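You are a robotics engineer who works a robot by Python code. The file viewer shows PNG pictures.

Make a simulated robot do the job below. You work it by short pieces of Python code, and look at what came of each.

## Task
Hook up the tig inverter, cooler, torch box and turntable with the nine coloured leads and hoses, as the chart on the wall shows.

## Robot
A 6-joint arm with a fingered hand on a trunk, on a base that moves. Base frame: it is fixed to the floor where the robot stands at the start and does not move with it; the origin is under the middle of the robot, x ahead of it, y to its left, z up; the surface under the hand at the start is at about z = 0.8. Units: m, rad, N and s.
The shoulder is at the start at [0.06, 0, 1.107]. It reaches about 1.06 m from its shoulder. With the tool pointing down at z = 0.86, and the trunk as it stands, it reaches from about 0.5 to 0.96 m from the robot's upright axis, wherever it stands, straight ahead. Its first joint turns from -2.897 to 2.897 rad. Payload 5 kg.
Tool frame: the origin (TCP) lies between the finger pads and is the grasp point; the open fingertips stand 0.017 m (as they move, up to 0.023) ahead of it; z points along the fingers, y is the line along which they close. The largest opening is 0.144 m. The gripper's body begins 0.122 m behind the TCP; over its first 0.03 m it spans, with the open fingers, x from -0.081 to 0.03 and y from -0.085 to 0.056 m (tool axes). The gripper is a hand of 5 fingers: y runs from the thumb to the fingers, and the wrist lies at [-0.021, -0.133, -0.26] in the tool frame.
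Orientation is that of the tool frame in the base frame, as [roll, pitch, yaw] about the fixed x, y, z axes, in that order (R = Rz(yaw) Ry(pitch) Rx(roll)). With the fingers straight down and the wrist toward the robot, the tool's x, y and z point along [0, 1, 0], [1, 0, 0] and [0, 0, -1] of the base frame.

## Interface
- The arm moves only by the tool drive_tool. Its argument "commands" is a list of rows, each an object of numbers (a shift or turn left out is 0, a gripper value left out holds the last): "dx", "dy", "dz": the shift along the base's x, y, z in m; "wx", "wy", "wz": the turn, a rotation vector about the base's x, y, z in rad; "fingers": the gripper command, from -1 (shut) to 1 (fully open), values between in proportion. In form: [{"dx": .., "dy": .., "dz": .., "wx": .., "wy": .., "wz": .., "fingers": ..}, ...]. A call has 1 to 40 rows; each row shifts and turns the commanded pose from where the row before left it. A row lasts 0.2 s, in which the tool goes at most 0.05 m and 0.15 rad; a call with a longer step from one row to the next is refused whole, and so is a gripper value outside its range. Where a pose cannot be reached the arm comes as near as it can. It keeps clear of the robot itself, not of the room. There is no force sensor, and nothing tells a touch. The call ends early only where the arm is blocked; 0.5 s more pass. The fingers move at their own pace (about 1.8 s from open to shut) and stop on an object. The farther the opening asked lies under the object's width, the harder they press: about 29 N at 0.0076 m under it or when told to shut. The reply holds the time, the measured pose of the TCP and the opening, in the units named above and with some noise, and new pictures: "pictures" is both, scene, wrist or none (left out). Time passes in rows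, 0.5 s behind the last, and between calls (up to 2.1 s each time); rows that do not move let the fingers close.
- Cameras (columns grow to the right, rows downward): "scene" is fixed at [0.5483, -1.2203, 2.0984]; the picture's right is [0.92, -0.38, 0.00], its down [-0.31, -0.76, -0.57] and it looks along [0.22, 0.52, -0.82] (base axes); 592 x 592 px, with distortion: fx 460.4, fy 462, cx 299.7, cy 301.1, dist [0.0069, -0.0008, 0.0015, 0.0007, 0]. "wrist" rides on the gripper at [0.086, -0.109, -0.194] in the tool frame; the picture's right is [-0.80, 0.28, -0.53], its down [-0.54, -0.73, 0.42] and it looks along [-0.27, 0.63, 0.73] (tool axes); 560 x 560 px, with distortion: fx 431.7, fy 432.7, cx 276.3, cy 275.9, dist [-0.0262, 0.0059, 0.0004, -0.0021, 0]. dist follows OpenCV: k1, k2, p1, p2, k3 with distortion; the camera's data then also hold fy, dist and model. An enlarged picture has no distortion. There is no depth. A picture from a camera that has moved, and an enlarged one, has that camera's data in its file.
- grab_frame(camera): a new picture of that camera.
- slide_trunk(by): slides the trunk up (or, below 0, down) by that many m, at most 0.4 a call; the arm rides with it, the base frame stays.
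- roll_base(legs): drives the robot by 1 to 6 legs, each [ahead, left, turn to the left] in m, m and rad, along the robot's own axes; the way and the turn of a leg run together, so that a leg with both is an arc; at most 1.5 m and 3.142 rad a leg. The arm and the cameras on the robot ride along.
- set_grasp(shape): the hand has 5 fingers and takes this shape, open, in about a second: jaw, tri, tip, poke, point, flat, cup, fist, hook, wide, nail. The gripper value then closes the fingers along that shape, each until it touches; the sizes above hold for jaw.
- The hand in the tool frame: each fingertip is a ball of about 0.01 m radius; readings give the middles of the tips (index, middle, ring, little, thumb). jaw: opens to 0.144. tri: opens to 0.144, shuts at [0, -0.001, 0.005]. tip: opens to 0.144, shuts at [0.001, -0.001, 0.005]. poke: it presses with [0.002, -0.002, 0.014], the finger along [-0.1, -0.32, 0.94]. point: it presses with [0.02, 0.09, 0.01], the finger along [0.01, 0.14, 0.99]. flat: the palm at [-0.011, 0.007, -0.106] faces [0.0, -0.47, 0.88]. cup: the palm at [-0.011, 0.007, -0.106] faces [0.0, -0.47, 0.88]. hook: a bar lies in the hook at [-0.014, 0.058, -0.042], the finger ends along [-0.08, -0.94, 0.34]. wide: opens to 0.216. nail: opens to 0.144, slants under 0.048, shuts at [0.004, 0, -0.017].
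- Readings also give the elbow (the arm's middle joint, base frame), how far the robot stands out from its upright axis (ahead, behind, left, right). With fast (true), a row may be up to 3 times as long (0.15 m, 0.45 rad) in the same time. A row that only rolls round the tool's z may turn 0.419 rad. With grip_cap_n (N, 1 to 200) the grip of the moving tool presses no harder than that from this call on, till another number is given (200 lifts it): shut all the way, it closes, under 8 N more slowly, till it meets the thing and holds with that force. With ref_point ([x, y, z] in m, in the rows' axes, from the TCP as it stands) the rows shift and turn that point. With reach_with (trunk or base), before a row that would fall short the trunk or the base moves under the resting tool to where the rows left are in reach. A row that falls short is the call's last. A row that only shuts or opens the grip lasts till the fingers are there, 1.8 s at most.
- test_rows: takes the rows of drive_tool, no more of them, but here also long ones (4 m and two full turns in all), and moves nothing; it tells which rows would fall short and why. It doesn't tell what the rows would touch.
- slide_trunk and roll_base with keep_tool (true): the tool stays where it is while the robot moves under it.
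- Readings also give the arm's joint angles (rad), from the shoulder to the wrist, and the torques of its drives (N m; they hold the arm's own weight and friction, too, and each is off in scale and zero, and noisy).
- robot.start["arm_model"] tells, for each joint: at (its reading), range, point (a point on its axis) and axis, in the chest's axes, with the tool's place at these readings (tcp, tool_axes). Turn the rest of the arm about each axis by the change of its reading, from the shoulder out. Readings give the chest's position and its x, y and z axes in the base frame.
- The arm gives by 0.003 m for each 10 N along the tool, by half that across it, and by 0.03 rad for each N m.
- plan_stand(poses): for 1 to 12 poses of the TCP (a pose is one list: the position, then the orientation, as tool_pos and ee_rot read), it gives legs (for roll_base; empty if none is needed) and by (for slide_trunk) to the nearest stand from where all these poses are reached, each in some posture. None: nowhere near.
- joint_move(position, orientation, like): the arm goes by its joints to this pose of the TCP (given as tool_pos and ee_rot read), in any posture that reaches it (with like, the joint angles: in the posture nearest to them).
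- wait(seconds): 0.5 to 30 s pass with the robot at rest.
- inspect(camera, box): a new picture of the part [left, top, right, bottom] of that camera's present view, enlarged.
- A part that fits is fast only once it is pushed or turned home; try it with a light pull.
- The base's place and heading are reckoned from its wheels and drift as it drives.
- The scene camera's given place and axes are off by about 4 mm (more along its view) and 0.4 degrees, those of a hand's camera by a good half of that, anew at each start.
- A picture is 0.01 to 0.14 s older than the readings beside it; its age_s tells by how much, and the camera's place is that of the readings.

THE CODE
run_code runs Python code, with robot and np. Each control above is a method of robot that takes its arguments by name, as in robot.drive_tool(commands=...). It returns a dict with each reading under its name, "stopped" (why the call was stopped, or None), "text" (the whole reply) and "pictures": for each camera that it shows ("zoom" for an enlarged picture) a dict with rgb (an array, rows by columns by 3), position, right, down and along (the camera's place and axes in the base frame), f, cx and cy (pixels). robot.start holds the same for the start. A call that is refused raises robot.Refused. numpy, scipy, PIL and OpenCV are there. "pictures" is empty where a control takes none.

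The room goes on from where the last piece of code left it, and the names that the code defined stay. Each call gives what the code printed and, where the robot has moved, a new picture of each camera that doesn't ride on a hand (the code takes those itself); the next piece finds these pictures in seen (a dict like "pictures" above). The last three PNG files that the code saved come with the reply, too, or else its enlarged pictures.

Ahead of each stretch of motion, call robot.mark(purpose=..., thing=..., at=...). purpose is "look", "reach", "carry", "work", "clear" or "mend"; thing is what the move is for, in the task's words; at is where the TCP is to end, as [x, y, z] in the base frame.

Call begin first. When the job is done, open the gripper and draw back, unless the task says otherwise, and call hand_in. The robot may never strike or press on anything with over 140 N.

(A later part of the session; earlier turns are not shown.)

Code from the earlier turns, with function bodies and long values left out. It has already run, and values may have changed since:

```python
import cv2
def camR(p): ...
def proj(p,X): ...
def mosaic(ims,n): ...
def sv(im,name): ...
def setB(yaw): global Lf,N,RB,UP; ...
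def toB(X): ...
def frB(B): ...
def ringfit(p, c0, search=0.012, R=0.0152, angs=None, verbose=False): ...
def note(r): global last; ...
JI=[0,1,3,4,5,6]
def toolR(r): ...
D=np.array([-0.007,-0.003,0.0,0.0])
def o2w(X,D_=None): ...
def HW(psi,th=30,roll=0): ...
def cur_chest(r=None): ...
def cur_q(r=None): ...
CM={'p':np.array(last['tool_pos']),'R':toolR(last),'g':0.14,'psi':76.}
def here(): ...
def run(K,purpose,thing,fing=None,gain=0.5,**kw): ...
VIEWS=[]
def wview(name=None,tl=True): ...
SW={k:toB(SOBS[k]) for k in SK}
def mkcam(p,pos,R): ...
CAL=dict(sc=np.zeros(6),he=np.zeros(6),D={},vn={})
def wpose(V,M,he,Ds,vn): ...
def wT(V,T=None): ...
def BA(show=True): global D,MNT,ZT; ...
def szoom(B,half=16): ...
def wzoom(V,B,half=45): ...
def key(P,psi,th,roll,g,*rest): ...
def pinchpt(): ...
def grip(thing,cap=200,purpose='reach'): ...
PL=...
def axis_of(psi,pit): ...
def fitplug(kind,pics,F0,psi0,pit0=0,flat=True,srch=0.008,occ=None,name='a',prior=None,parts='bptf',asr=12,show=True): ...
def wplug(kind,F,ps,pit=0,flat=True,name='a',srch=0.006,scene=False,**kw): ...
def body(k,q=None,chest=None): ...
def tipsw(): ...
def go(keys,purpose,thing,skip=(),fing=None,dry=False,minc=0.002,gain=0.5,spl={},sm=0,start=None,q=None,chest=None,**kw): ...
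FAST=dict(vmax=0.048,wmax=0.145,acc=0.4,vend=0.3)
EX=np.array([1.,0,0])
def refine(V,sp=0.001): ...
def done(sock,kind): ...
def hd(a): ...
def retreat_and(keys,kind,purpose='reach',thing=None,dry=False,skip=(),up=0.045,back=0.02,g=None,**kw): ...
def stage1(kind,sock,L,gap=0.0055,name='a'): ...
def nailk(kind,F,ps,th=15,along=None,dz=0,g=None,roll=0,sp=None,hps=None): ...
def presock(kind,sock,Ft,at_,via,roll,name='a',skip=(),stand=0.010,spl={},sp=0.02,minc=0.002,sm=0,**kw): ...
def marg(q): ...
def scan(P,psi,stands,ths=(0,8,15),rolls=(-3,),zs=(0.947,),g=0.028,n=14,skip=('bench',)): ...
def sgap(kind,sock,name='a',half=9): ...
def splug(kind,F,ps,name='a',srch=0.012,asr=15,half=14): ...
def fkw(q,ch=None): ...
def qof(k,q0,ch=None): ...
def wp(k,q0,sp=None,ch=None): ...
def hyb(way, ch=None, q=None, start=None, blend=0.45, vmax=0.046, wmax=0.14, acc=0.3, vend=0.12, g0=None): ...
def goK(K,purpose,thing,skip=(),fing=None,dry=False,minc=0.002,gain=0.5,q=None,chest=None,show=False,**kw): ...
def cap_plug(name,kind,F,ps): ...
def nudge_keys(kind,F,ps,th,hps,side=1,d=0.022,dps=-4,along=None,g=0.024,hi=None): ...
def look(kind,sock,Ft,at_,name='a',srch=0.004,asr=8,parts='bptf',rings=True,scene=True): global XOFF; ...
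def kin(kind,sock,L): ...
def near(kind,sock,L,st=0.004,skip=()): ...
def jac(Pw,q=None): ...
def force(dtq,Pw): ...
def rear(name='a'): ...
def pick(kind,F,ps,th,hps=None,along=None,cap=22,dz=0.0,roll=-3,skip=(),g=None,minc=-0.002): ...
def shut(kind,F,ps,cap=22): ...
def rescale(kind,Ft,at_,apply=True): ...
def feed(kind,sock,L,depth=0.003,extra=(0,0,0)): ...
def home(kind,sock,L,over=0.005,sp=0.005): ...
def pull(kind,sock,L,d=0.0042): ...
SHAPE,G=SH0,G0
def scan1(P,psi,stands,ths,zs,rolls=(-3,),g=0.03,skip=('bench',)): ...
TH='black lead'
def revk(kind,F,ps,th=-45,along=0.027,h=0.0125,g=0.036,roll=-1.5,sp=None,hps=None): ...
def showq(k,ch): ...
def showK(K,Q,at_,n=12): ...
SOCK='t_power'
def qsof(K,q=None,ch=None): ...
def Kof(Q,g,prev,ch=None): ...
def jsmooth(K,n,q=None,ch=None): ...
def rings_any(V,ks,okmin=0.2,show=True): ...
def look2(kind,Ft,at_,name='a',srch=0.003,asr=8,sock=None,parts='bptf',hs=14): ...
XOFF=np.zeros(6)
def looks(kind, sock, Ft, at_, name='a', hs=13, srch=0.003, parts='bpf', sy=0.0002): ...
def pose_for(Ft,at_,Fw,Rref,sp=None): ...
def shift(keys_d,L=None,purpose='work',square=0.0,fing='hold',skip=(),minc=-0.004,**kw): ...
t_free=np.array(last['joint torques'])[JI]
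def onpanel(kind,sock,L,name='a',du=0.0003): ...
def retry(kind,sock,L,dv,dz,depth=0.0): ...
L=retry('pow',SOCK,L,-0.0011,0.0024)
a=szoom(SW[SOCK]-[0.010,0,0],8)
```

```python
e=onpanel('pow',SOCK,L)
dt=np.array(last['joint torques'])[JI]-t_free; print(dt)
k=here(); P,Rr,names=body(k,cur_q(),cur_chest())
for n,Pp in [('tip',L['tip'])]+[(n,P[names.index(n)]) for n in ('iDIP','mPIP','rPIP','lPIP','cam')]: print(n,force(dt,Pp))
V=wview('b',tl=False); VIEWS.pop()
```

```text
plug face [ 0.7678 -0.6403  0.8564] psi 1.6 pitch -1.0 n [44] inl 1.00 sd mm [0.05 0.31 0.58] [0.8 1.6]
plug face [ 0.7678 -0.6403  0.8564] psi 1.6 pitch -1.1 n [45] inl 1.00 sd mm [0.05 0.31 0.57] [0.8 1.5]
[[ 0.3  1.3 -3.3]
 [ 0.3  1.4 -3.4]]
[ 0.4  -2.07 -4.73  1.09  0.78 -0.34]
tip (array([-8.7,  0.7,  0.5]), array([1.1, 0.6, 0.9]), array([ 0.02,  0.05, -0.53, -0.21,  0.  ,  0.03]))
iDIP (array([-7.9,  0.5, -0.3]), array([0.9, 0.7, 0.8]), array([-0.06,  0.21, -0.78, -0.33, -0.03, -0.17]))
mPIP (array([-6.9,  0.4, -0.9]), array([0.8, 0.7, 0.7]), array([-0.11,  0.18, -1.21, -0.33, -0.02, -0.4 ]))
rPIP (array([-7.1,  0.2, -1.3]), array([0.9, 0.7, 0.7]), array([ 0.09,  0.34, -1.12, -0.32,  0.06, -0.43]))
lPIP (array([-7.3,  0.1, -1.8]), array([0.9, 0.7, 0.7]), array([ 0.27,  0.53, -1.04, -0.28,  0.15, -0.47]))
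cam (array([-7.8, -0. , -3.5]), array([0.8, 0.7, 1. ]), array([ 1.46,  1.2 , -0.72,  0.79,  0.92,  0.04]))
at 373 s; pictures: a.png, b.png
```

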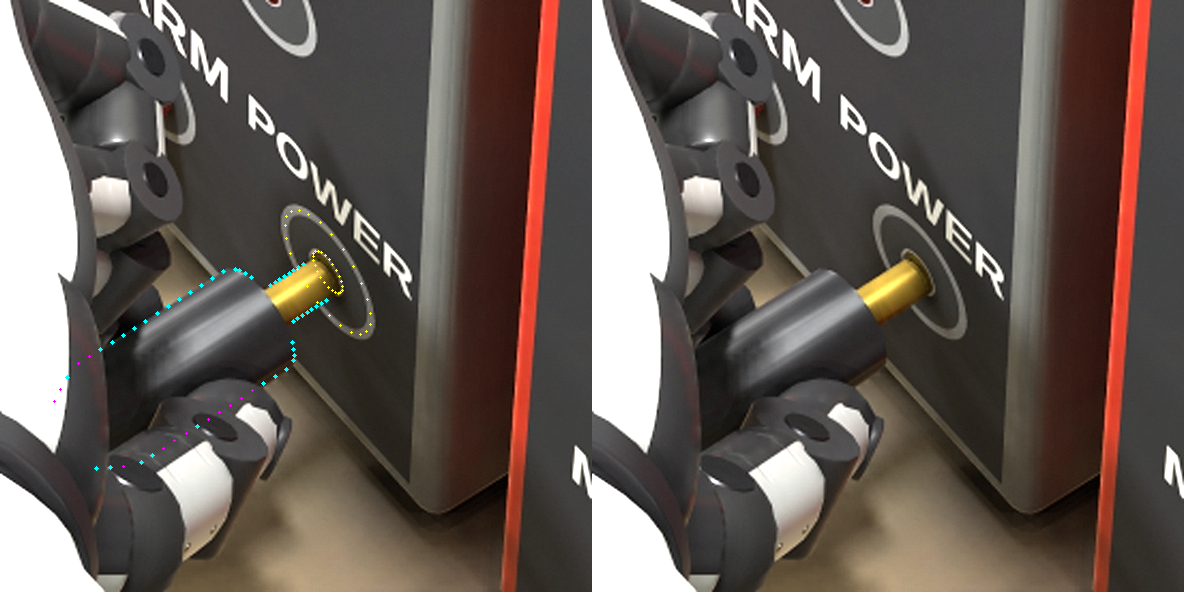

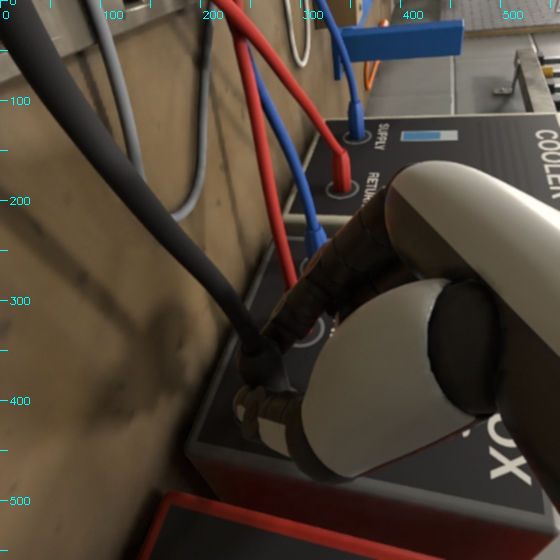

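```python
S=SW[SOCK]; ps_=[szoom(S-[0.006,0,0],8) for _ in range(6)]; p=ps_[0]; im=np.mean([np.asarray(x['rgb'],float)/np.asarray(x['rgb'],float).mean() for x in ps_],0); im=np.clip(im*120,0,255).astype(np.uint8)
c=proj(p,S); o=p['position']; n=np.cross(EX,o-S); n/=np.linalg.norm(n); mm=np.cross(n,EX); mm*=np.sign(np.dot(mm,o-S)); print(n,mm)
x0,y0=int(c[0])-75,int(c[1])-60; big=cv2.resize(im[y0:y0+130,x0:x0+130],None,fx=6,fy=6,interpolation=cv2.INTER_CUBIC); b2=big.copy(); t=np.linspace(0,2*np.pi,60)[:,None]
for r_,col in ((0.0044,(0,255,255)),(0.0055,(255,255,0))):
    for u,v in proj(p,S+r_*(np.cos(t)*[0,1,0]+np.sin(t)*[0,0,1])): cv2.circle(b2,(int(round((u-x0+0.5)*6)),int(round((v-y0+0.5)*6))),1,col,-1)
for u,v in proj(p,S-[0.0175,0,0]+0.012*(np.cos(t)*[0,1,0]+np.sin(t)*[0,0,1])): cv2.circle(b2,(int(round((u-x0+0.5)*6)),int(round((v-y0+0.5)*6))),1,(255,0,255),-1)
sv(mosaic([big,b2],2),'a')
```

```text
[ 0.     -0.8788 -0.4772] [ 0.     -0.4772  0.8788]
at 373 s; pictures: a.png
```

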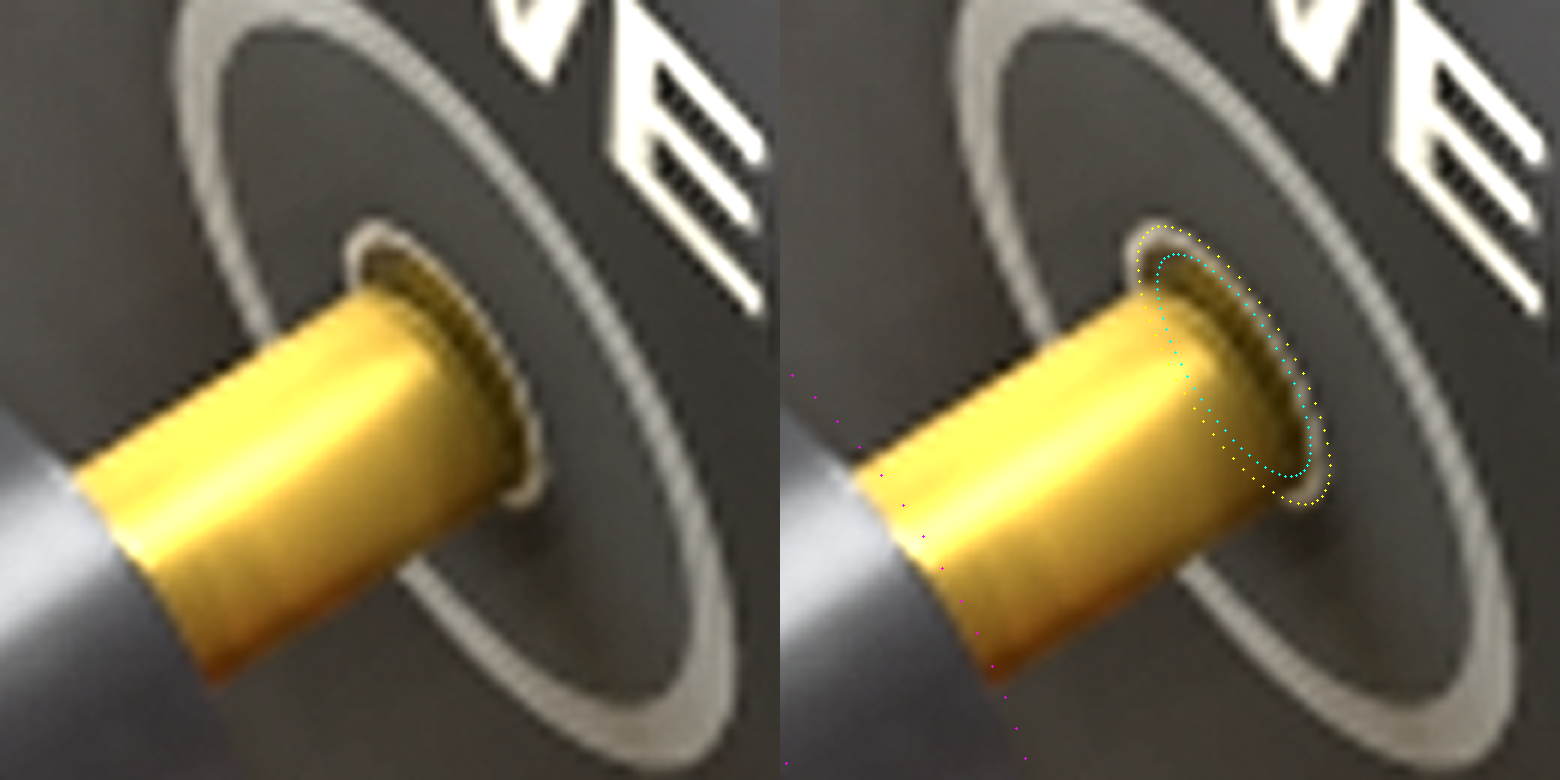

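```python
V=wview(tl=False); rings_any(V,['c_supply','c_return','t_warm','t_cold'],okmin=0.2)
cw=wT(V,[V['w']])[0]; ims=[]; t=np.linspace(0,2*np.pi,40)[:,None]
for k_ in ('t_warm','c_return'):
    p=wzoom(V,SW[k_],40); im=np.clip(p['rgb']*1.3,0,255).astype(np.uint8)
    for u,v in proj(p,SW[k_]+0.0148*(np.cos(t)*[0,1,0]+np.sin(t)*[0,0,1])): cv2.circle(im,(int(round(u)),int(round(v))),1,(255,255,0),-1)
    ims.append(im)
sv(mosaic(ims,2),'a'); VIEWS.pop()
```

```text
c_supply [ 0.  -4.   2.3] 0.0147 0.79 0.13 True
   c_return [ 0.  -3.2  2.3] 0.0147 0.79 0.14 True
   t_warm [ 0.  -1.4  2.1] 0.0148 0.49 0.54 False
   t_cold [ 0.  -2.4 -4.5] 0.015 0.08 0.79 False
at 373 s; pictures: a.png
```

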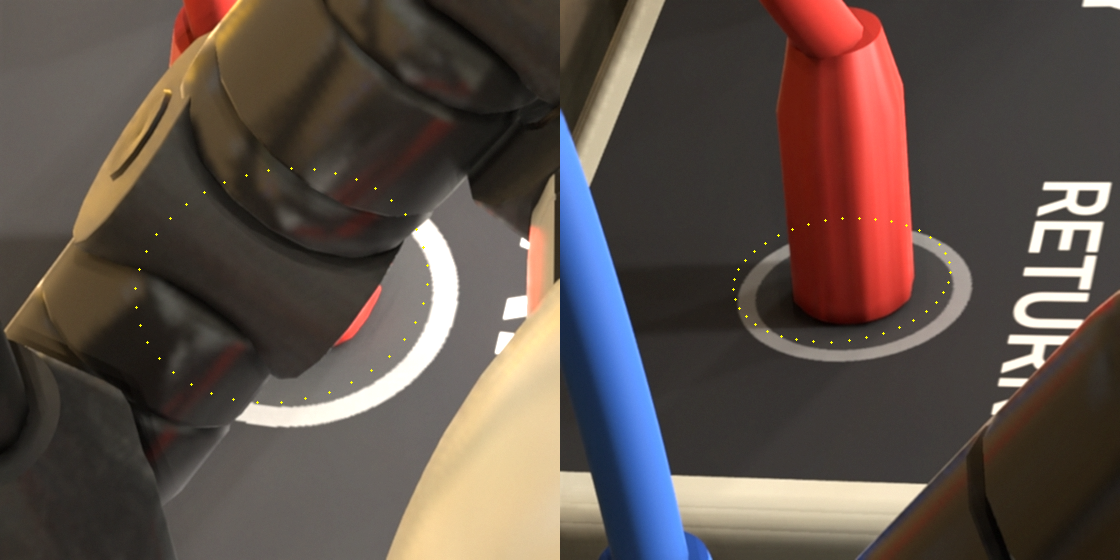

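```python
shift([([-0.0065,0,0],0.005)]); t_free=np.array(last['joint torques'])[JI]
def ringoff(ks,okmin=0.4,sdmax=0.6,sp=0.003):
    global XOFF
    V=wview(tl=False); i=len(VIEWS)-1; CAL['vn'][i]=XOFF; V['rings']={}; cw=wT(V,[V['w']])[0]
    for k in ks:
        dist=np.linalg.norm(SW[k]-cw['position']); u_,v_=proj(cw,SW[k])
        if not(15<u_<545 and 15<v_<545): continue
        p=wzoom(V,SW[k],int(max(30,432*0.028/dist))); po=mkcam(p,frB(p['position']),RB@camR(p))
        try: c,r,okf,sd,sc=ringfit(po,SW[k],search=0.008)
        except Exception: continue
        good=okf>okmin and sd<sdmax and abs(r-0.0148)<0.0005; print('     ',k,((c-SW[k])*1000).round(1),round(r,4),round(okf,2),round(sd,2),good)
        if good: V['rings'][k]=proj(cw,c)
    if len(V['rings'])>=2: XOFF=refine(V,sp=sp)
    VIEWS.pop(); CAL['vn'].pop(i,None)
ringoff(['c_supply','c_return','t_warm'])
L=look2('pow',L['Ft'],L['at'],name='b',sock=SOCK,srch=0.003,asr=4)
```

```text
rows 2 ikerr 0.0000@1 dqmax 0.01 qmin [ 0.29  0.76  1.77 -1.32 -1.01 -0.03] qmax [ 0.29  0.77  1.79 -1.31 -1.01 -0.01] qend [ 0.29  0.76  1.79 -1.31 -1.01 -0.03]
   near: P_t_warm 0.021(iDIP@0), tbox 0.024(ttip@0)
t 373.9 stopped None tcp [ 0.7405 -0.6423  0.8632] ang [-178.7  -45.7   -1.2] gap 0.0184 q [ 0.3   0.76  1.79 -1.31 -1.01 -0.03] tq [  0.22 -29.28 -10.91   1.76  -1.51   0.12] chest [ 0.003 -0.627  1.147]
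   err mm [-0.1 -1.   0.5] deg [-0.09 -0.08  0.26]
      c_supply [ 0.  -2.4  1.6] 0.0147 0.79 0.12 True
      c_return [ 0.  -1.9  1.7] 0.0147 0.79 0.14 True
      t_warm [ 0.  -0.7  1.9] 0.0146 0.5 0.43 True
   rings ['c_supply', 'c_return', 't_warm'] shift [-1.7 -0.5 -1.4] res 0.2
plug face [ 0.7662 -0.6412  0.8583] psi 0.2 pitch 2.0 n [39, 24] inl 0.95 sd mm [0.13 0.17 0.27] [0.4 0.5]
   tip-socket mm [-1.3  0.  -0.6] face gap 18.8 | in tool [-0.0164  0.0006  0.0216] [-0.724 -0.018  0.69 ] angle 43.6 off [ 0.   1.  -0.3] along 24.4
at 374 s; pictures: scene, b.png
```

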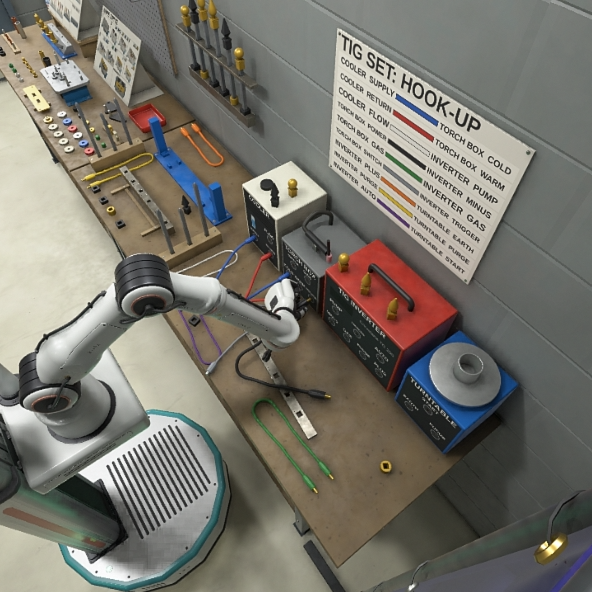

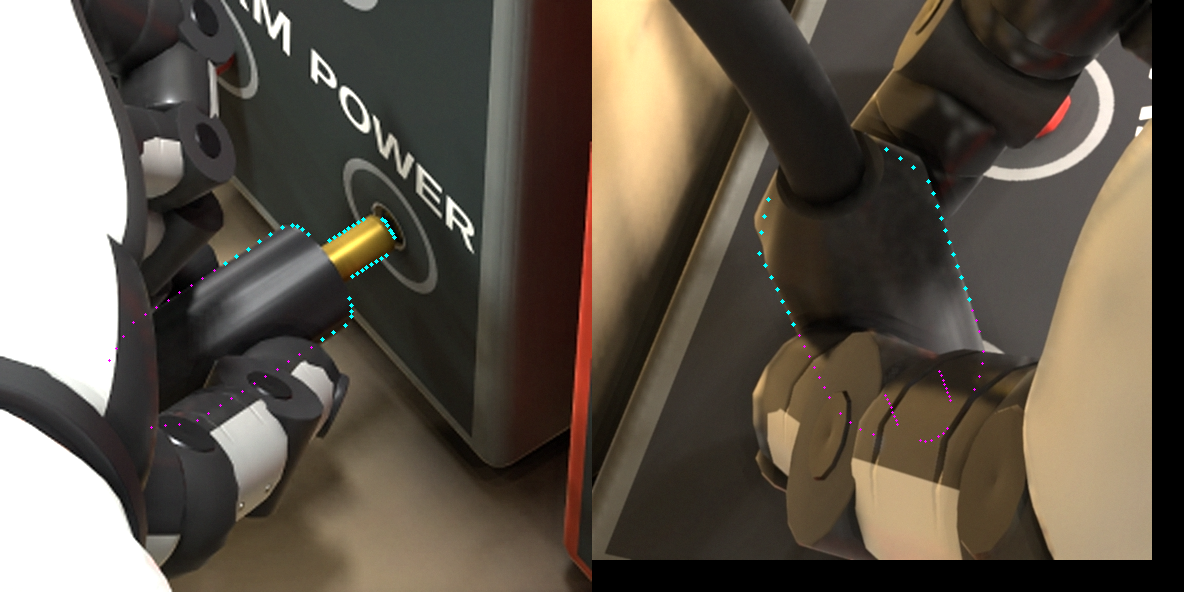

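```python
shift([([0.0,-0.0002,0.001],0.002),([0.0058,-0.0002,0.001],0.003)]); print('   force',force(np.array(last['joint torques'])[JI]-t_free,L['tip'])[0]); L=kin('pow',SOCK,L)
def closeup(sock,name='a',n=4):
    S=SW[sock]; ps_=[szoom(S-[0.006,0,0],8) for _ in range(n)]; p=ps_[0]; im=np.mean([np.asarray(x['rgb'],float)/np.asarray(x['rgb'],float).mean() for x in ps_],0); im=np.clip(im*120,0,255).astype(np.uint8)
    c=proj(p,S); x0,y0=int(c[0])-75,int(c[1])-60; big=cv2.resize(im[y0:y0+130,x0:x0+130],None,fx=4.55,fy=4.55,interpolation=cv2.INTER_CUBIC); sv(mosaic([im,big],2),name)
closeup(SOCK)
```

```text
rows 3 ikerr 0.0000@2 dqmax 0.01 qmin [ 0.29  0.76  1.77 -1.32 -1.01 -0.03] qmax [ 0.3   0.77  1.79 -1.31 -1.01 -0.01] qend [ 0.29  0.77  1.77 -1.32 -1.01 -0.01]
   near: P_t_warm 0.022(itip@3), tbox 0.025(ttip@3)
t 374.8 stopped None tcp [ 0.7457 -0.6413  0.864 ] ang [-178.7  -45.7   -1.2] gap 0.0184 q [ 0.3   0.77  1.77 -1.32 -1.01 -0.01] tq [ -0.48 -28.96 -11.73   1.79  -1.58   0.16] chest [ 0.003 -0.627  1.147]
   err mm [-0.7  0.3  0.3] deg [-0.09 -0.08  0.26]
   force [-1.8 -1.   0.8]
   by kinematics: tip-socket [3.3 0.5 0.5] gap 14.2 axis [0.2 2.1]
at 375 s; pictures: scene, a.png
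```

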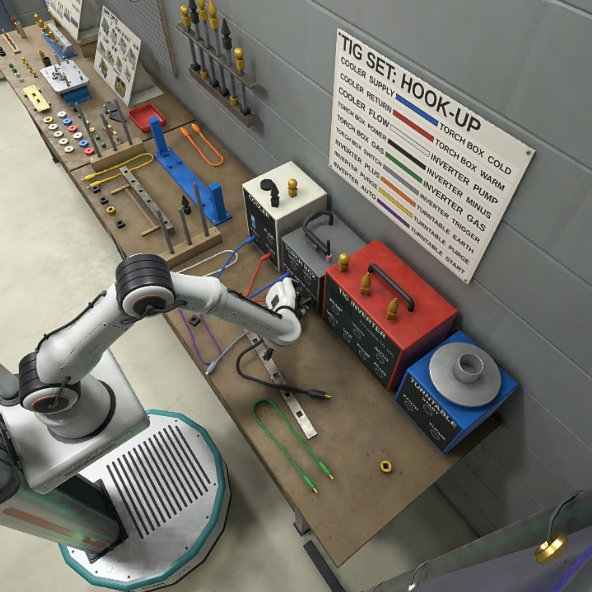

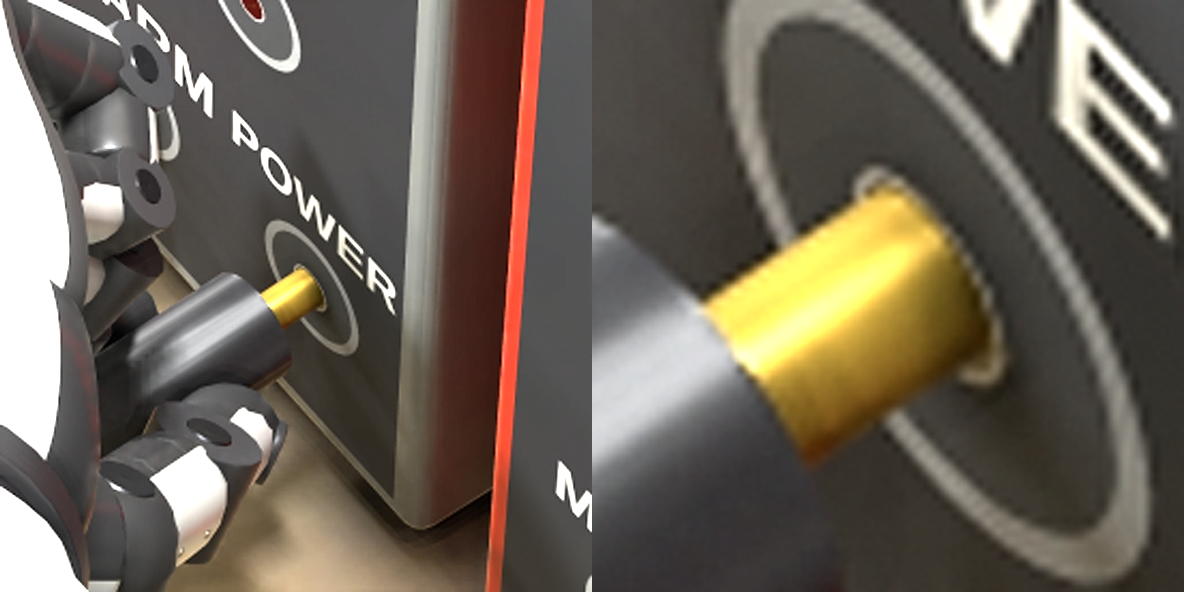

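```python
L=home('pow',SOCK,L,over=0.006)
sgap('pow',SOCK,'a')
```

```text
rows 5 ikerr 0.0000@4 dqmax 0.01 qmin [ 0.28  0.77  1.7  -1.35 -1.01 -0.01] qmax [ 0.29  0.8   1.77 -1.32 -1.    0.03] qend [ 0.28  0.8   1.7  -1.35 -1.    0.03]
   near: tbox 0.005(ttip@5), P_t_warm 0.017(iDIP@5), inv 0.029(ttip@5)
t 376.1 stopped None tcp [ 0.757  -0.6412  0.8652] ang [-178.8  -45.3   -1.3] gap 0.0182 q [ 0.29  0.79  1.72 -1.35 -1.    0.03] tq [ -2.53 -32.12 -19.38   3.85  -0.15  -0.51] chest [ 0.002 -0.626  1.147]
   err mm [-9.2  0.4  1.5] deg [-0.05  0.26  0.13]
   tips world [array([ 0.7565, -0.6245,  0.8571]), array([ 0.7583, -0.6605,  0.8617])] [0.0062, 0.0165, 0.0058] [0.0016, -0.0194, 0.0028]
   force [-20.8  -2.7   4.7]
   by kinematics: tip-socket [15.1  0.3  1.2] gap 2.4 axis [0.  1.7]
   scene gap t_power 6.3 mm
at 376 s; pictures: scene, a.png
```

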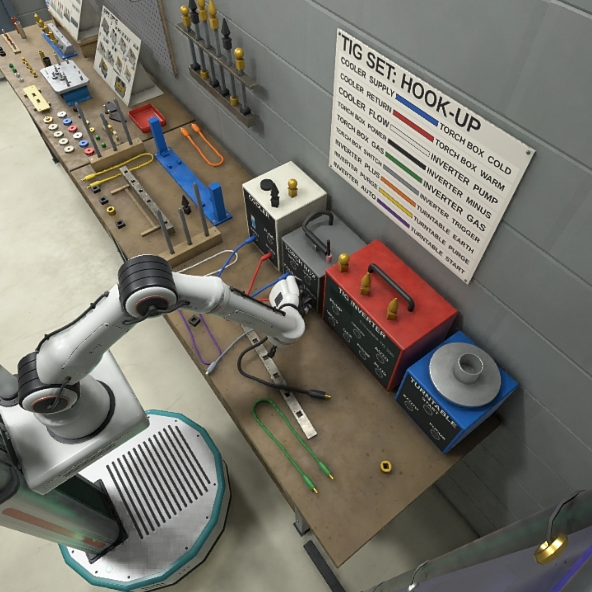

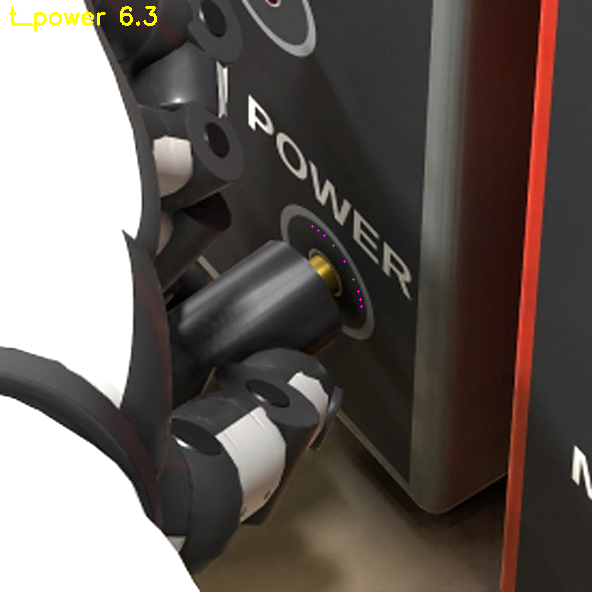

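```python
k=np.array(here()); k1=k.copy(); k1[:3]+=[0.008,-0.0004,0.0008]
run(np.array([k,k1]),'work',TH,fing=-1,gain=0,grip_cap_n=200); tipsw()
print('   force',force(np.array(last['joint torques'])[JI]-t_free,L['tip'])[0]); L=kin('pow',SOCK,L)
sgap('pow',SOCK,'a')
```

```text
t 376.7 stopped None tcp [ 0.7645 -0.6406  0.8656] ang [-178.7  -45.2   -1.3] gap 0.0181 q [ 0.28  0.8   1.7  -1.36 -1.    0.05] tq [ -1.46 -32.43 -21.93   4.57   0.41  -0.81] chest [ 0.001 -0.626  1.147]
   err mm [-9.7  1.3  1.1] deg [-0.05  0.37  0.25]
   tips world [array([ 0.7629, -0.6216,  0.8565]), array([ 0.7654, -0.6586,  0.861 ])] [0.0076, 0.0189, 0.0059] [0.0026, -0.0181, 0.0033]
   force [-25.8  -1.8   5. ]
   by kinematics: tip-socket [21.6  0.6  2.1] gap -4.1 axis [0.2 1.6]
   scene gap t_power 0.4 mm
at 377 s; pictures: scene, a.png
```

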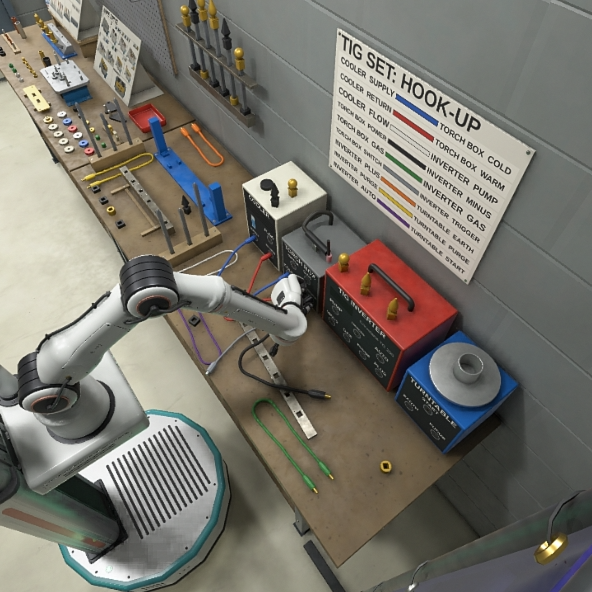

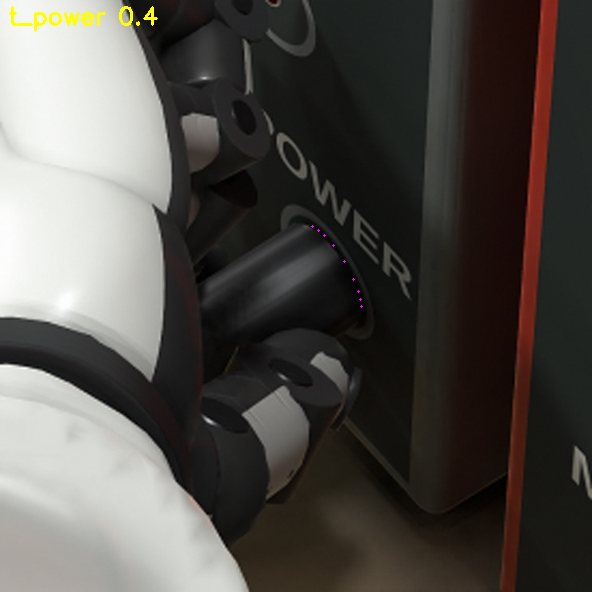

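```python
L=pull('pow',SOCK,L,d=0.0045)
sgap('pow',SOCK,'b')
F,ps=splug('pow',[0.63,-0.915],-52,'a')
for hps in (ps+180,ps+195,ps+210):
    showq(revk('pow',F,ps,th=-50,hps=hps),cur_chest())
```

```text
rows 3 ikerr 0.0000@3 dqmax 0.02 qmin [ 0.28  0.79  1.67 -1.36 -1.    0.03] qmax [ 0.29  0.82  1.72 -1.34 -1.    0.06] qend [ 0.29  0.79  1.72 -1.34 -1.    0.03]
   near: tbox -0.003(ttip@0), P_t_warm 0.018(iDIP@0), inv 0.026(ttip@0)
t 377.6 stopped None tcp [ 0.7612 -0.6411  0.8654] ang [-179.1  -45.8   -1.3] gap 0.0173 q [ 0.29  0.79  1.72 -1.34 -1.    0.02] tq [  1.81 -28.35 -10.73   1.18  -1.41   0.21] chest [ 0.003 -0.625  1.147]
   err mm [1.2 0.9 0.9] deg [-0.01 -0.2  -0.17]
   force [ 3.   1.6 -0.6]
   by kinematics: tip-socket [19.4  0.1  1.8] gap -1.9 axis [-0.2  2.2]
   scene gap t_power 0.5 mm
plug face [ 0.6289 -0.917   0.8118] psi -48.1 pitch -0.0 n [64] inl 1.00 sd mm [0.09 0.09 0.2 ] [0.1 0.2]
[  0.61  -0.89   0.82 131.87 -50.    -1.5 ] [array([0.61, 0.71, 2.21, 2.23, 1.02, 1.94]), array([ 0.61,  0.71,  2.21, -0.37, -1.02, -0.66])]
[  0.61  -0.9    0.82 146.87 -50.    -1.5 ] [array([0.73, 0.75, 2.1 , 1.75, 1.05, 2.07]), array([ 0.73,  0.75,  2.11, -0.83, -1.05, -0.5 ])]
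[  0.61  -0.9    0.82 161.87 -50.    -1.5 ] [array([0.81, 0.81, 1.95, 1.31, 1.16, 2.19]), array([ 0.81,  0.81,  1.95, -1.2 , -1.16, -0.32])]
at 378 s; pictures: scene, b.png, a.png
```

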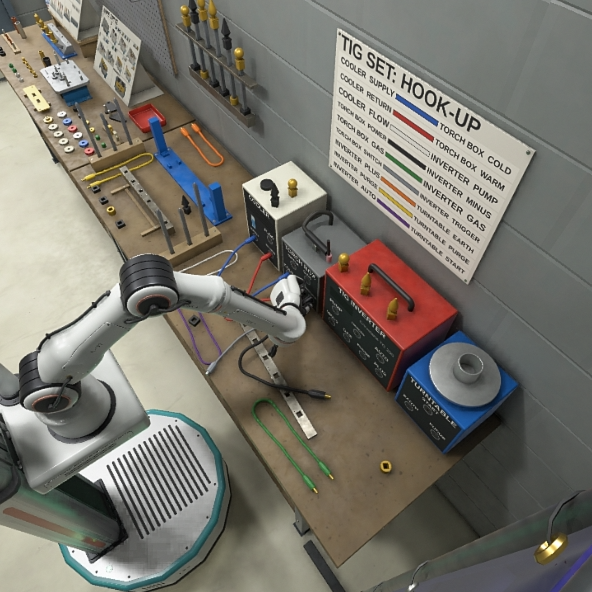

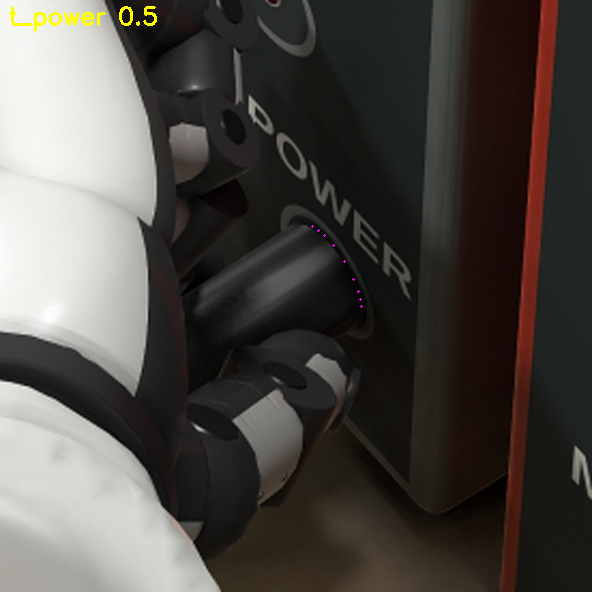

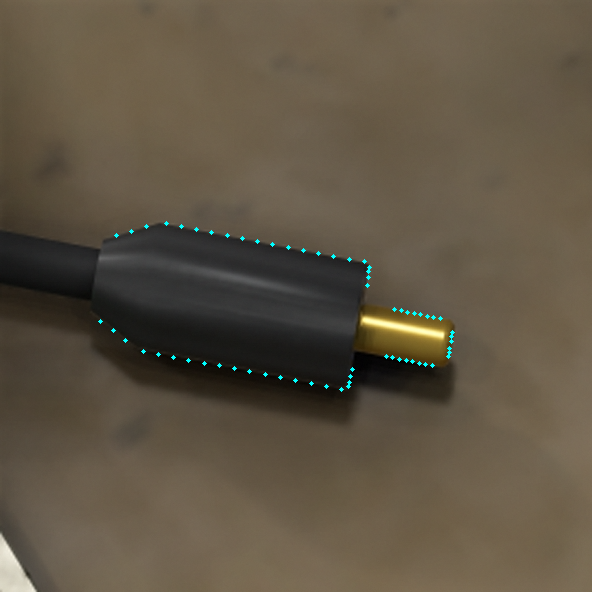

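```python
done('t_power','pow'); OW=toB(XOFF[:3]); print(OW)
kh=revk('pow',F-OW*[1,1,0],ps,th=-50,h=0.0125+0.026,sp=0.02); km=list(kh); km[2]+=0.045; km[1]+=0.05; km[0]+=0.015; km[3]+=10; km[7]=None
retreat_and([key([0.68,-0.70,0.92],168,-48,-1,0.036),km,kh],'pow',up=0.035,back=0.025,g=0.036,**FAST); tipsw()
F,ps=splug('pow',F,ps,'a',srch=0.003,asr=3); o=wplug('pow',F,ps,name='b',srch=0.004); VIEWS.pop()
```

```text
[-0.0017 -0.0005 -0.0014]
rows 12 ikerr 0.0000@4 dqmax 0.13 qmin [ 0.29  0.48  1.72 -1.35 -1.01 -0.63] qmax [ 0.61  0.79  2.25 -0.41 -0.91  0.03] qend [ 0.61  0.64  2.23 -0.41 -0.97 -0.63]
   near: tbox 0.010(ttip@0), P_t_warm 0.015(iDIP@0), inv 0.026(ttip@0)
t 378.7 stopped None tcp [ 0.7611 -0.6423  0.8653] ang [-178.8  -45.7   -1.1] gap 0.0386 q [ 0.29  0.79  1.72 -1.34 -1.    0.03] tq [  0.08 -29.59 -12.4    1.66  -1.36   0.2 ] chest [ 0.003 -0.627  1.146]
   err mm [-0.1 -1.2 -0.1] deg [-0.17 -0.14  0.18]
rows 12 ikerr 0.0000@4 dqmax 0.13 qmin [ 0.28  0.48  1.72 -1.35 -1.01 -0.64] qmax [ 0.6   0.79  2.25 -0.41 -0.91  0.03] qend [ 0.6   0.64  2.23 -0.41 -0.97 -0.64]
   near: tbox 0.010(ttip@0), P_t_warm 0.015(iDIP@0), inv 0.026(ttip@0)
t 381.9 stopped None tcp [ 0.6106 -0.8947  0.8419] ang [131.8 -49.8  -1.7] gap 0.0395 q [ 0.61  0.64  2.23 -0.42 -0.96 -0.62] tq [ -0.07 -24.55  -8.81   0.56  -2.37   0.13] chest [ 0.002 -0.627  1.147]
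   err mm [ 0.  -0.4 -0.1] deg [ 0.28  0.05 -0.05]
   tips world [array([ 0.6351, -0.8773,  0.8376]), array([ 0.5906, -0.917 ,  0.8383])] [0.0018, 0.0297, 0.0059] [0.0, -0.0299, 0.0042]
plug face [ 0.6288 -0.917   0.8118] psi -47.9 pitch -0.0 n [57] inl 1.00 sd mm [0.09 0.09 0.2 ] [0.2 0.2]
plug face [ 0.6298 -0.9161  0.812 ] psi -46.2 pitch -0.2 n [51] inl 0.86 sd mm [0.54 0.26 0.16] [0.2 0.1]
   in tool: face [ 0.0042 -0.001   0.0415] axis [-0.643  0.034  0.766] pinch pt [ 0.02   -0.0018  0.0169] along 0.0262 tool [ 0.6106 -0.8946  0.8421]
at 382 s; pictures: scene, a.png, b.png
```

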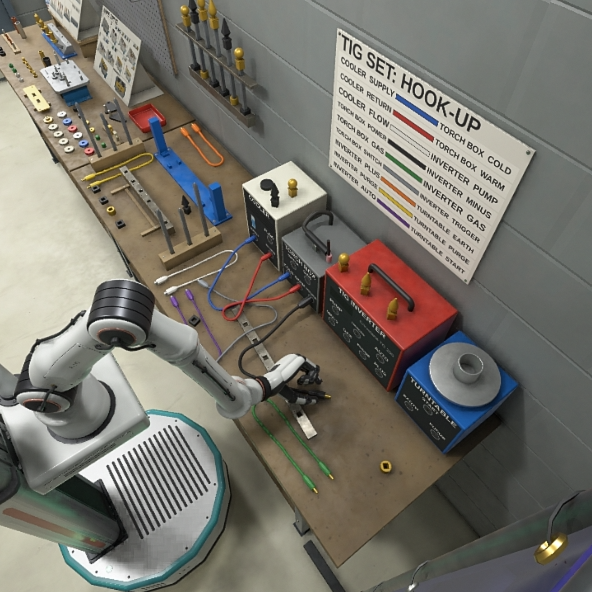

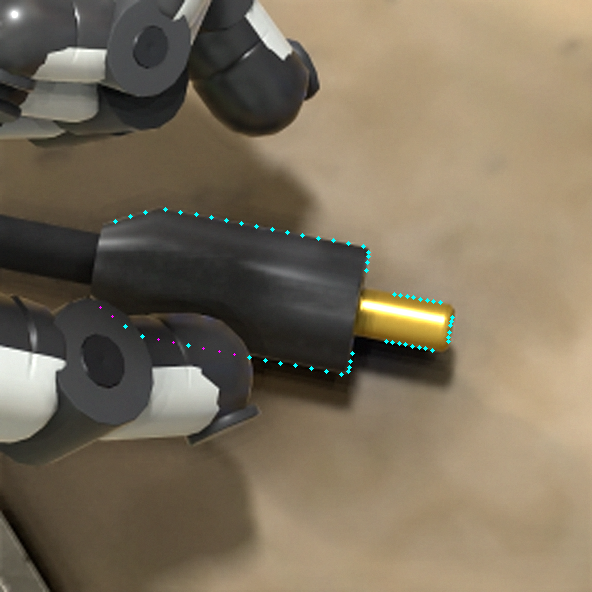

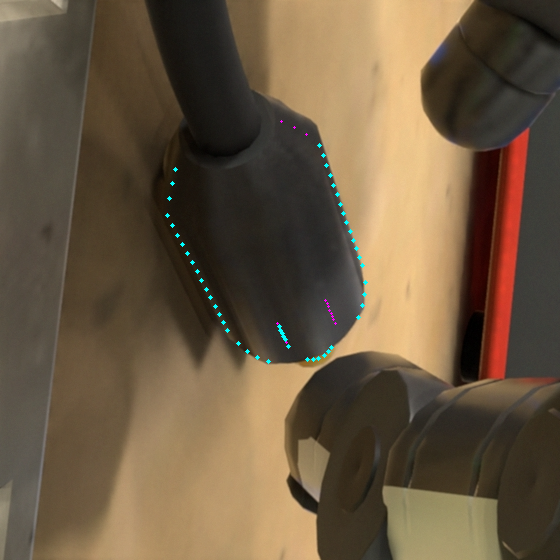

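```python
t0=np.array(last['joint torques'])[JI]
go([revk('pow',F-OW*[1,1,0],ps,th=-50,h=0.0118,sp=0.009)],'reach',TH,skip=['bench'],gain=0.2,minc=-0.002); tipsw(); print('   touch',force(np.array(last['joint torques'])[JI]-t0,pinchpt())[0])
grip(TH,cap=16); tipsw(); CM['g']=0.024
def flatref(kind,F,ps,name='a'):
    Fs,pss=splug(kind,F,ps,name,srch=0.005,asr=9)
    V=dict(w=robot.grab_frame(camera='wrist')['pictures']['wrist'],p=np.array(last['tool_pos']),R=toolR(last)); pw,Rw,_,_=wpose(V,MNT,CAL['he'],D,XOFF); Ft=Rw.T@(Fs-pw); at_=Rw.T@hd(pss); cc=Ft-at_*np.dot(Ft-G,at_)-G
    print('   in tool',Ft.round(4),at_.round(3),'off',(Rw@cc*1000).round(1),'along %.1f'%(np.dot(Ft-G,at_)*1000)); return Ft,at_
Ft,at_=flatref('pow',F,ps)
SOCK='i_minus'; kk=pose_for(Ft,at_,SW[SOCK]-OW-[0.0175+0.010,0,0],HW(180,-50,0),0.02); P=pinchpt()
via=[key(P+[0.004,0.004,0.035],135,-50,-1,0.024,0.025),key([0.675,-0.785,0.875],168,-50,0,0.024)]
go(via+[kk],'carry',TH,fing='hold',skip=['bench']); tipsw()
ringoff(['c_supply','c_return','t_cold','t_warm','t_power','t_gas','t_switch','i_gas'])
L=look2('pow',Ft,at_,name='b',sock=SOCK,srch=0.004,asr=8)
```

```text
rows 4 ikerr 0.0000@0 dqmax 0.02 qmin [ 0.6   0.64  2.2  -0.41 -1.01 -0.66] qmax [ 0.6   0.72  2.23 -0.37 -0.96 -0.63] qend [ 0.6   0.72  2.2  -0.37 -1.01 -0.66]
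   near: flat 0.021(tIP@4)
t 383.2 stopped None tcp [ 0.6096 -0.8942  0.8162] ang [131.9 -50.1  -1.8] gap 0.0395 q [ 0.61  0.72  2.2  -0.37 -1.02 -0.66] tq [ -0.36 -24.72  -7.86   0.34  -2.2    0.25] chest [ 0.002 -0.627  1.147]
   err mm [-0.9  0.3  0.9] deg [ 0.13 -0.22 -0.18]
   tips world [array([ 0.634 , -0.8767,  0.8119]), array([ 0.5895, -0.9165,  0.8126])] [0.0018, 0.0297, 0.0059] [0.0, -0.0299, 0.0042]
   touch [ 1.8 -1.3 -0.6]
t 384.9 stopped None tcp [ 0.6097 -0.894   0.816 ] ang [131.9 -50.1  -1.8] gap 0.022 q [ 0.61  0.72  2.2  -0.37 -1.02 -0.66] tq [ -0.01 -24.91  -8.54   0.44  -2.54   0.19] chest [ 0.002 -0.627  1.147]
   tips [0.0008, 0.0173, 0.0053] [-0.0002, -0.0224, 0.0043]
   tips world [array([ 0.625 , -0.885 ,  0.8125]), array([ 0.5954, -0.9115,  0.8127])] [0.0008, 0.0173, 0.0053] [-0.0002, -0.0224, 0.0043]
plug face [ 0.6272 -0.9174  0.8118] psi -47.2 pitch -0.0 n [58] inl 1.00 sd mm [0.09 0.09 0.2 ] [0.2 0.2]
   in tool [-0.0164 -0.0011  0.0246] [-0.642  0.015  0.767] off [-1.1 -1.   0.4] along 26.5
rows 12 ikerr 0.0000@5 dqmax 0.14 qmin [ 0.48  0.61  1.76 -1.34 -1.11 -0.66] qmax [ 0.61  0.79  2.22 -0.37 -0.95 -0.1 ] qend [ 0.48  0.79  1.76 -1.34 -1.11 -0.1 ]
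   near: flat 0.023(tIP@0)
t 387.7 stopped None tcp [ 0.7305 -0.7461  0.8642] ang [179.1 -49.7   0. ] gap 0.022 q [ 0.48  0.79  1.76 -1.34 -1.12 -0.09] tq [  0.4  -29.86 -11.29   1.92  -1.55   0.18] chest [ 0.003 -0.627  1.147]
   err mm [0.6 0.7 0.1] deg [-0.02  0.33 -0.01]
   tips world [array([ 0.7343, -0.7288,  0.8602]), array([ 0.7317, -0.7678,  0.8618])] [0.0008, 0.0173, 0.0053] [0.0008, -0.0217, 0.0028]
      c_supply [ 0.  -1.3 -1.5] 0.0148 0.53 0.06 True
      c_return [ 0.  -0.9 -1.5] 0.0148 0.81 0.16 True
      t_cold [ 0.  -0.6 -1.4] 0.0148 0.47 0.28 True
      t_warm [ 0.   0.1 -1.7] 0.0144 0.29 0.49 False
      t_power [0.  8.4 2.6] 0.0156 0.19 0.68 False
      t_gas [  0.  -15.5 -17.8] 0.0152 0.0 nan False
      t_switch [0. 7. 0.] 0.0152 0.0 nan False
   rings ['c_supply', 'c_return', 't_cold'] shift [-2.  -0.4 -0.1] res 0.4
plug face [ 0.757  -0.7493  0.862 ] psi -1.3 pitch 5.0 n [45, 22] inl 0.94 sd mm [0.12 0.13 0.25] [0.3 0.5]
   tip-socket mm [-10.5  -0.8   4.1] face gap 28.0 | in tool [-0.0177 -0.0021  0.0233] [-0.71  -0.007  0.704] angle 44.8 off [-0.  -1.9 -0.2] along 26.6
at 388 s; pictures: scene, a.png, b.png
```

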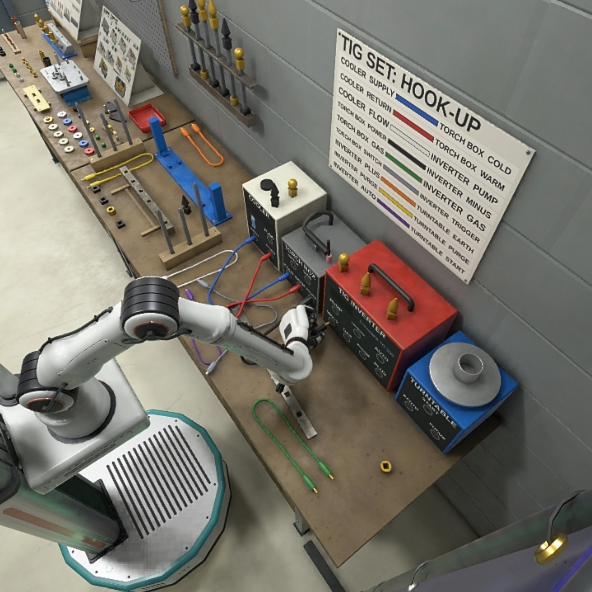

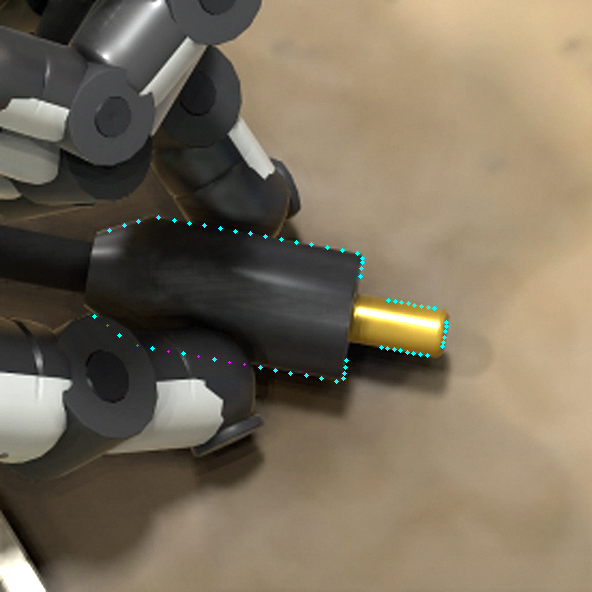

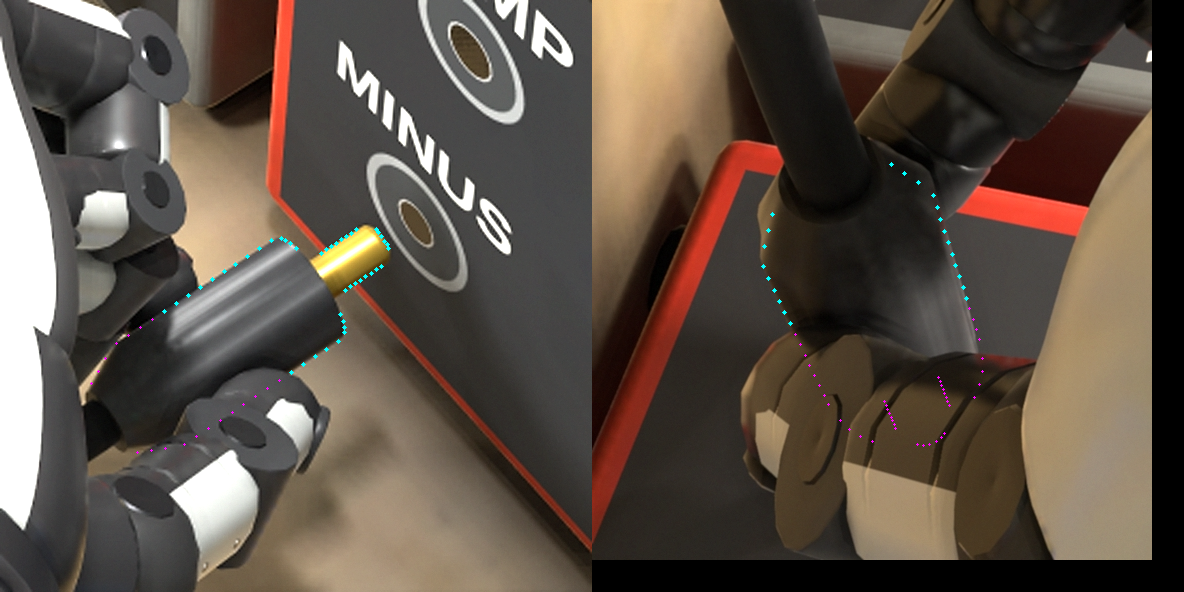

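```python
L=near('pow',SOCK,L,st=0.0025); t_free=np.array(last['joint torques'])[JI]
ringoff(['c_supply','c_return','t_cold','t_warm'])
L=look2('pow',L['Ft'],L['at'],name='b',sock=SOCK,srch=0.002,asr=4)
```

```text
rows 3 ikerr 0.0000@0 dqmax 0.08 qmin [ 0.46  0.79  1.67 -1.48 -1.11 -0.09] qmax [ 0.48  0.81  1.76 -1.34 -1.1   0.09] qend [ 0.46  0.81  1.67 -1.48 -1.1   0.09]
   near: 
t 388.8 stopped None tcp [ 0.7382 -0.7454  0.8642] ang [-179.5  -45.1    0.3] gap 0.022 q [ 0.46  0.81  1.67 -1.48 -1.1   0.09] tq [  0.38 -30.3  -12.16   2.04  -1.08   0.11] chest [ 0.003 -0.627  1.147]
   err mm [-0.1  1.2  0.1] deg [-0.23 -0.22  0.08]
   by kinematics: tip-socket [-2.7  1.5  0.6] gap 20.2 axis [0.1 0.4]
      c_supply [ 0.   3.5 -0. ] 0.0149 0.6 0.21 True
      c_return [ 0.   3.  -0.1] 0.0149 0.79 0.09 True
      t_cold [ 0.   2.4 -0.1] 0.0149 0.61 0.36 True
      t_warm [ 0.   3.6 -0.9] 0.0142 0.19 0.61 False
   rings ['c_supply', 'c_return', 't_cold'] shift [-0.7 -1.1 -0.2] res 0.2
plug face [ 0.7657 -0.7483  0.8604] psi 0.6 pitch 0.5 n [39, 18] inl 0.96 sd mm [0.15 0.16 0.3 ] [0.4 0.5]
   tip-socket mm [-1.8  0.7  1.1] face gap 19.3 | in tool [-0.0178 -0.0024  0.0227] [-0.712  0.003  0.703] angle 44.6 off [ 0.  -2.5  0.3] along 26.1
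at 389 s; pictures: scene, b.png
```

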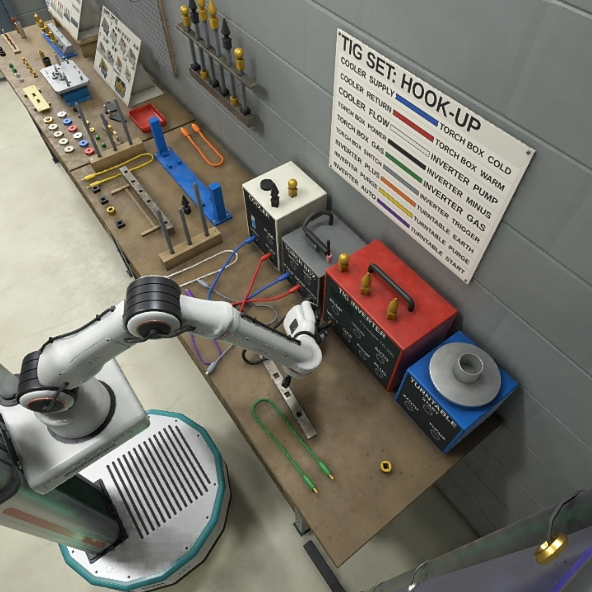

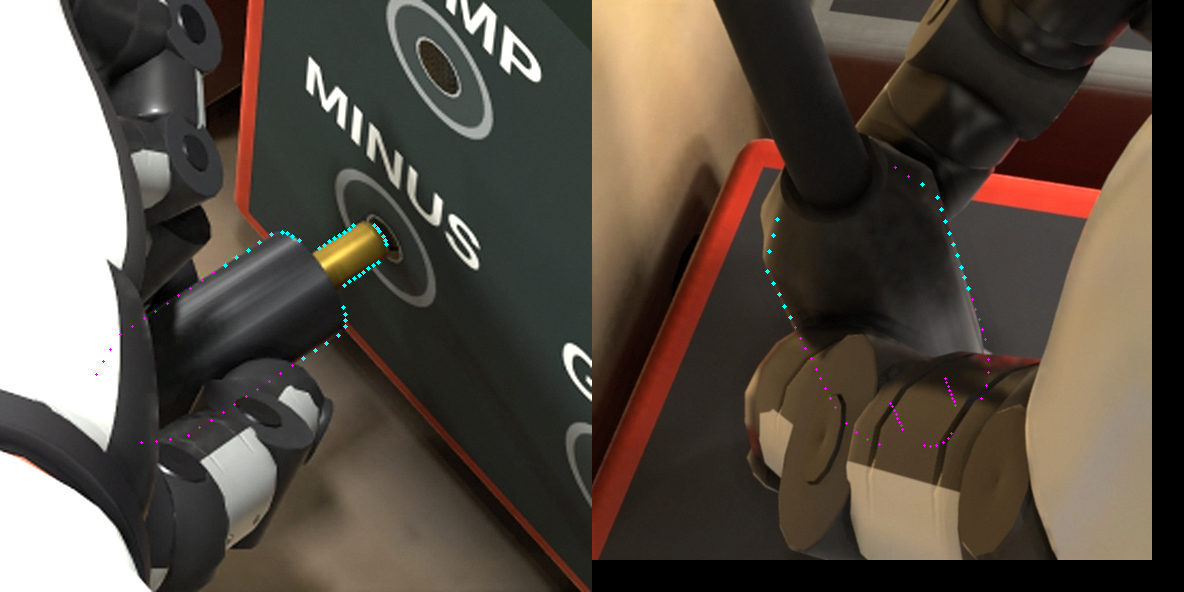

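```python
shift([([0.0,-0.0007,-0.0006],0.002),([0.006,-0.0007,-0.0006],0.003)]); print('   force',force(np.array(last['joint torques'])[JI]-t_free,L['tip'])[0]); L=kin('pow',SOCK,L)
closeup(SOCK)
```

```text
rows 3 ikerr 0.0000@2 dqmax 0.01 qmin [ 0.46  0.81  1.64 -1.49 -1.1   0.09] qmax [ 0.46  0.82  1.66 -1.48 -1.1   0.11] qend [ 0.46  0.82  1.64 -1.49 -1.1   0.11]
   near: inv 0.027(lPIP@3)
t 389.5 stopped None tcp [ 0.7445 -0.7484  0.8633] ang [-179.5  -45.1    0.1] gap 0.022 q [ 0.46  0.82  1.65 -1.48 -1.1   0.1 ] tq [  0.1  -30.46 -12.51   1.98  -1.07   0.11] chest [ 0.003 -0.627  1.146]
   err mm [ 0.2 -1.1 -0.2] deg [-0.11 -0.21  0.09]
   force [-0.4 -0.1  0. ]
   by kinematics: tip-socket [ 4.  -1.9  0. ] gap 13.5 axis [0.6 0.4]
at 390 s; pictures: scene, a.png
```

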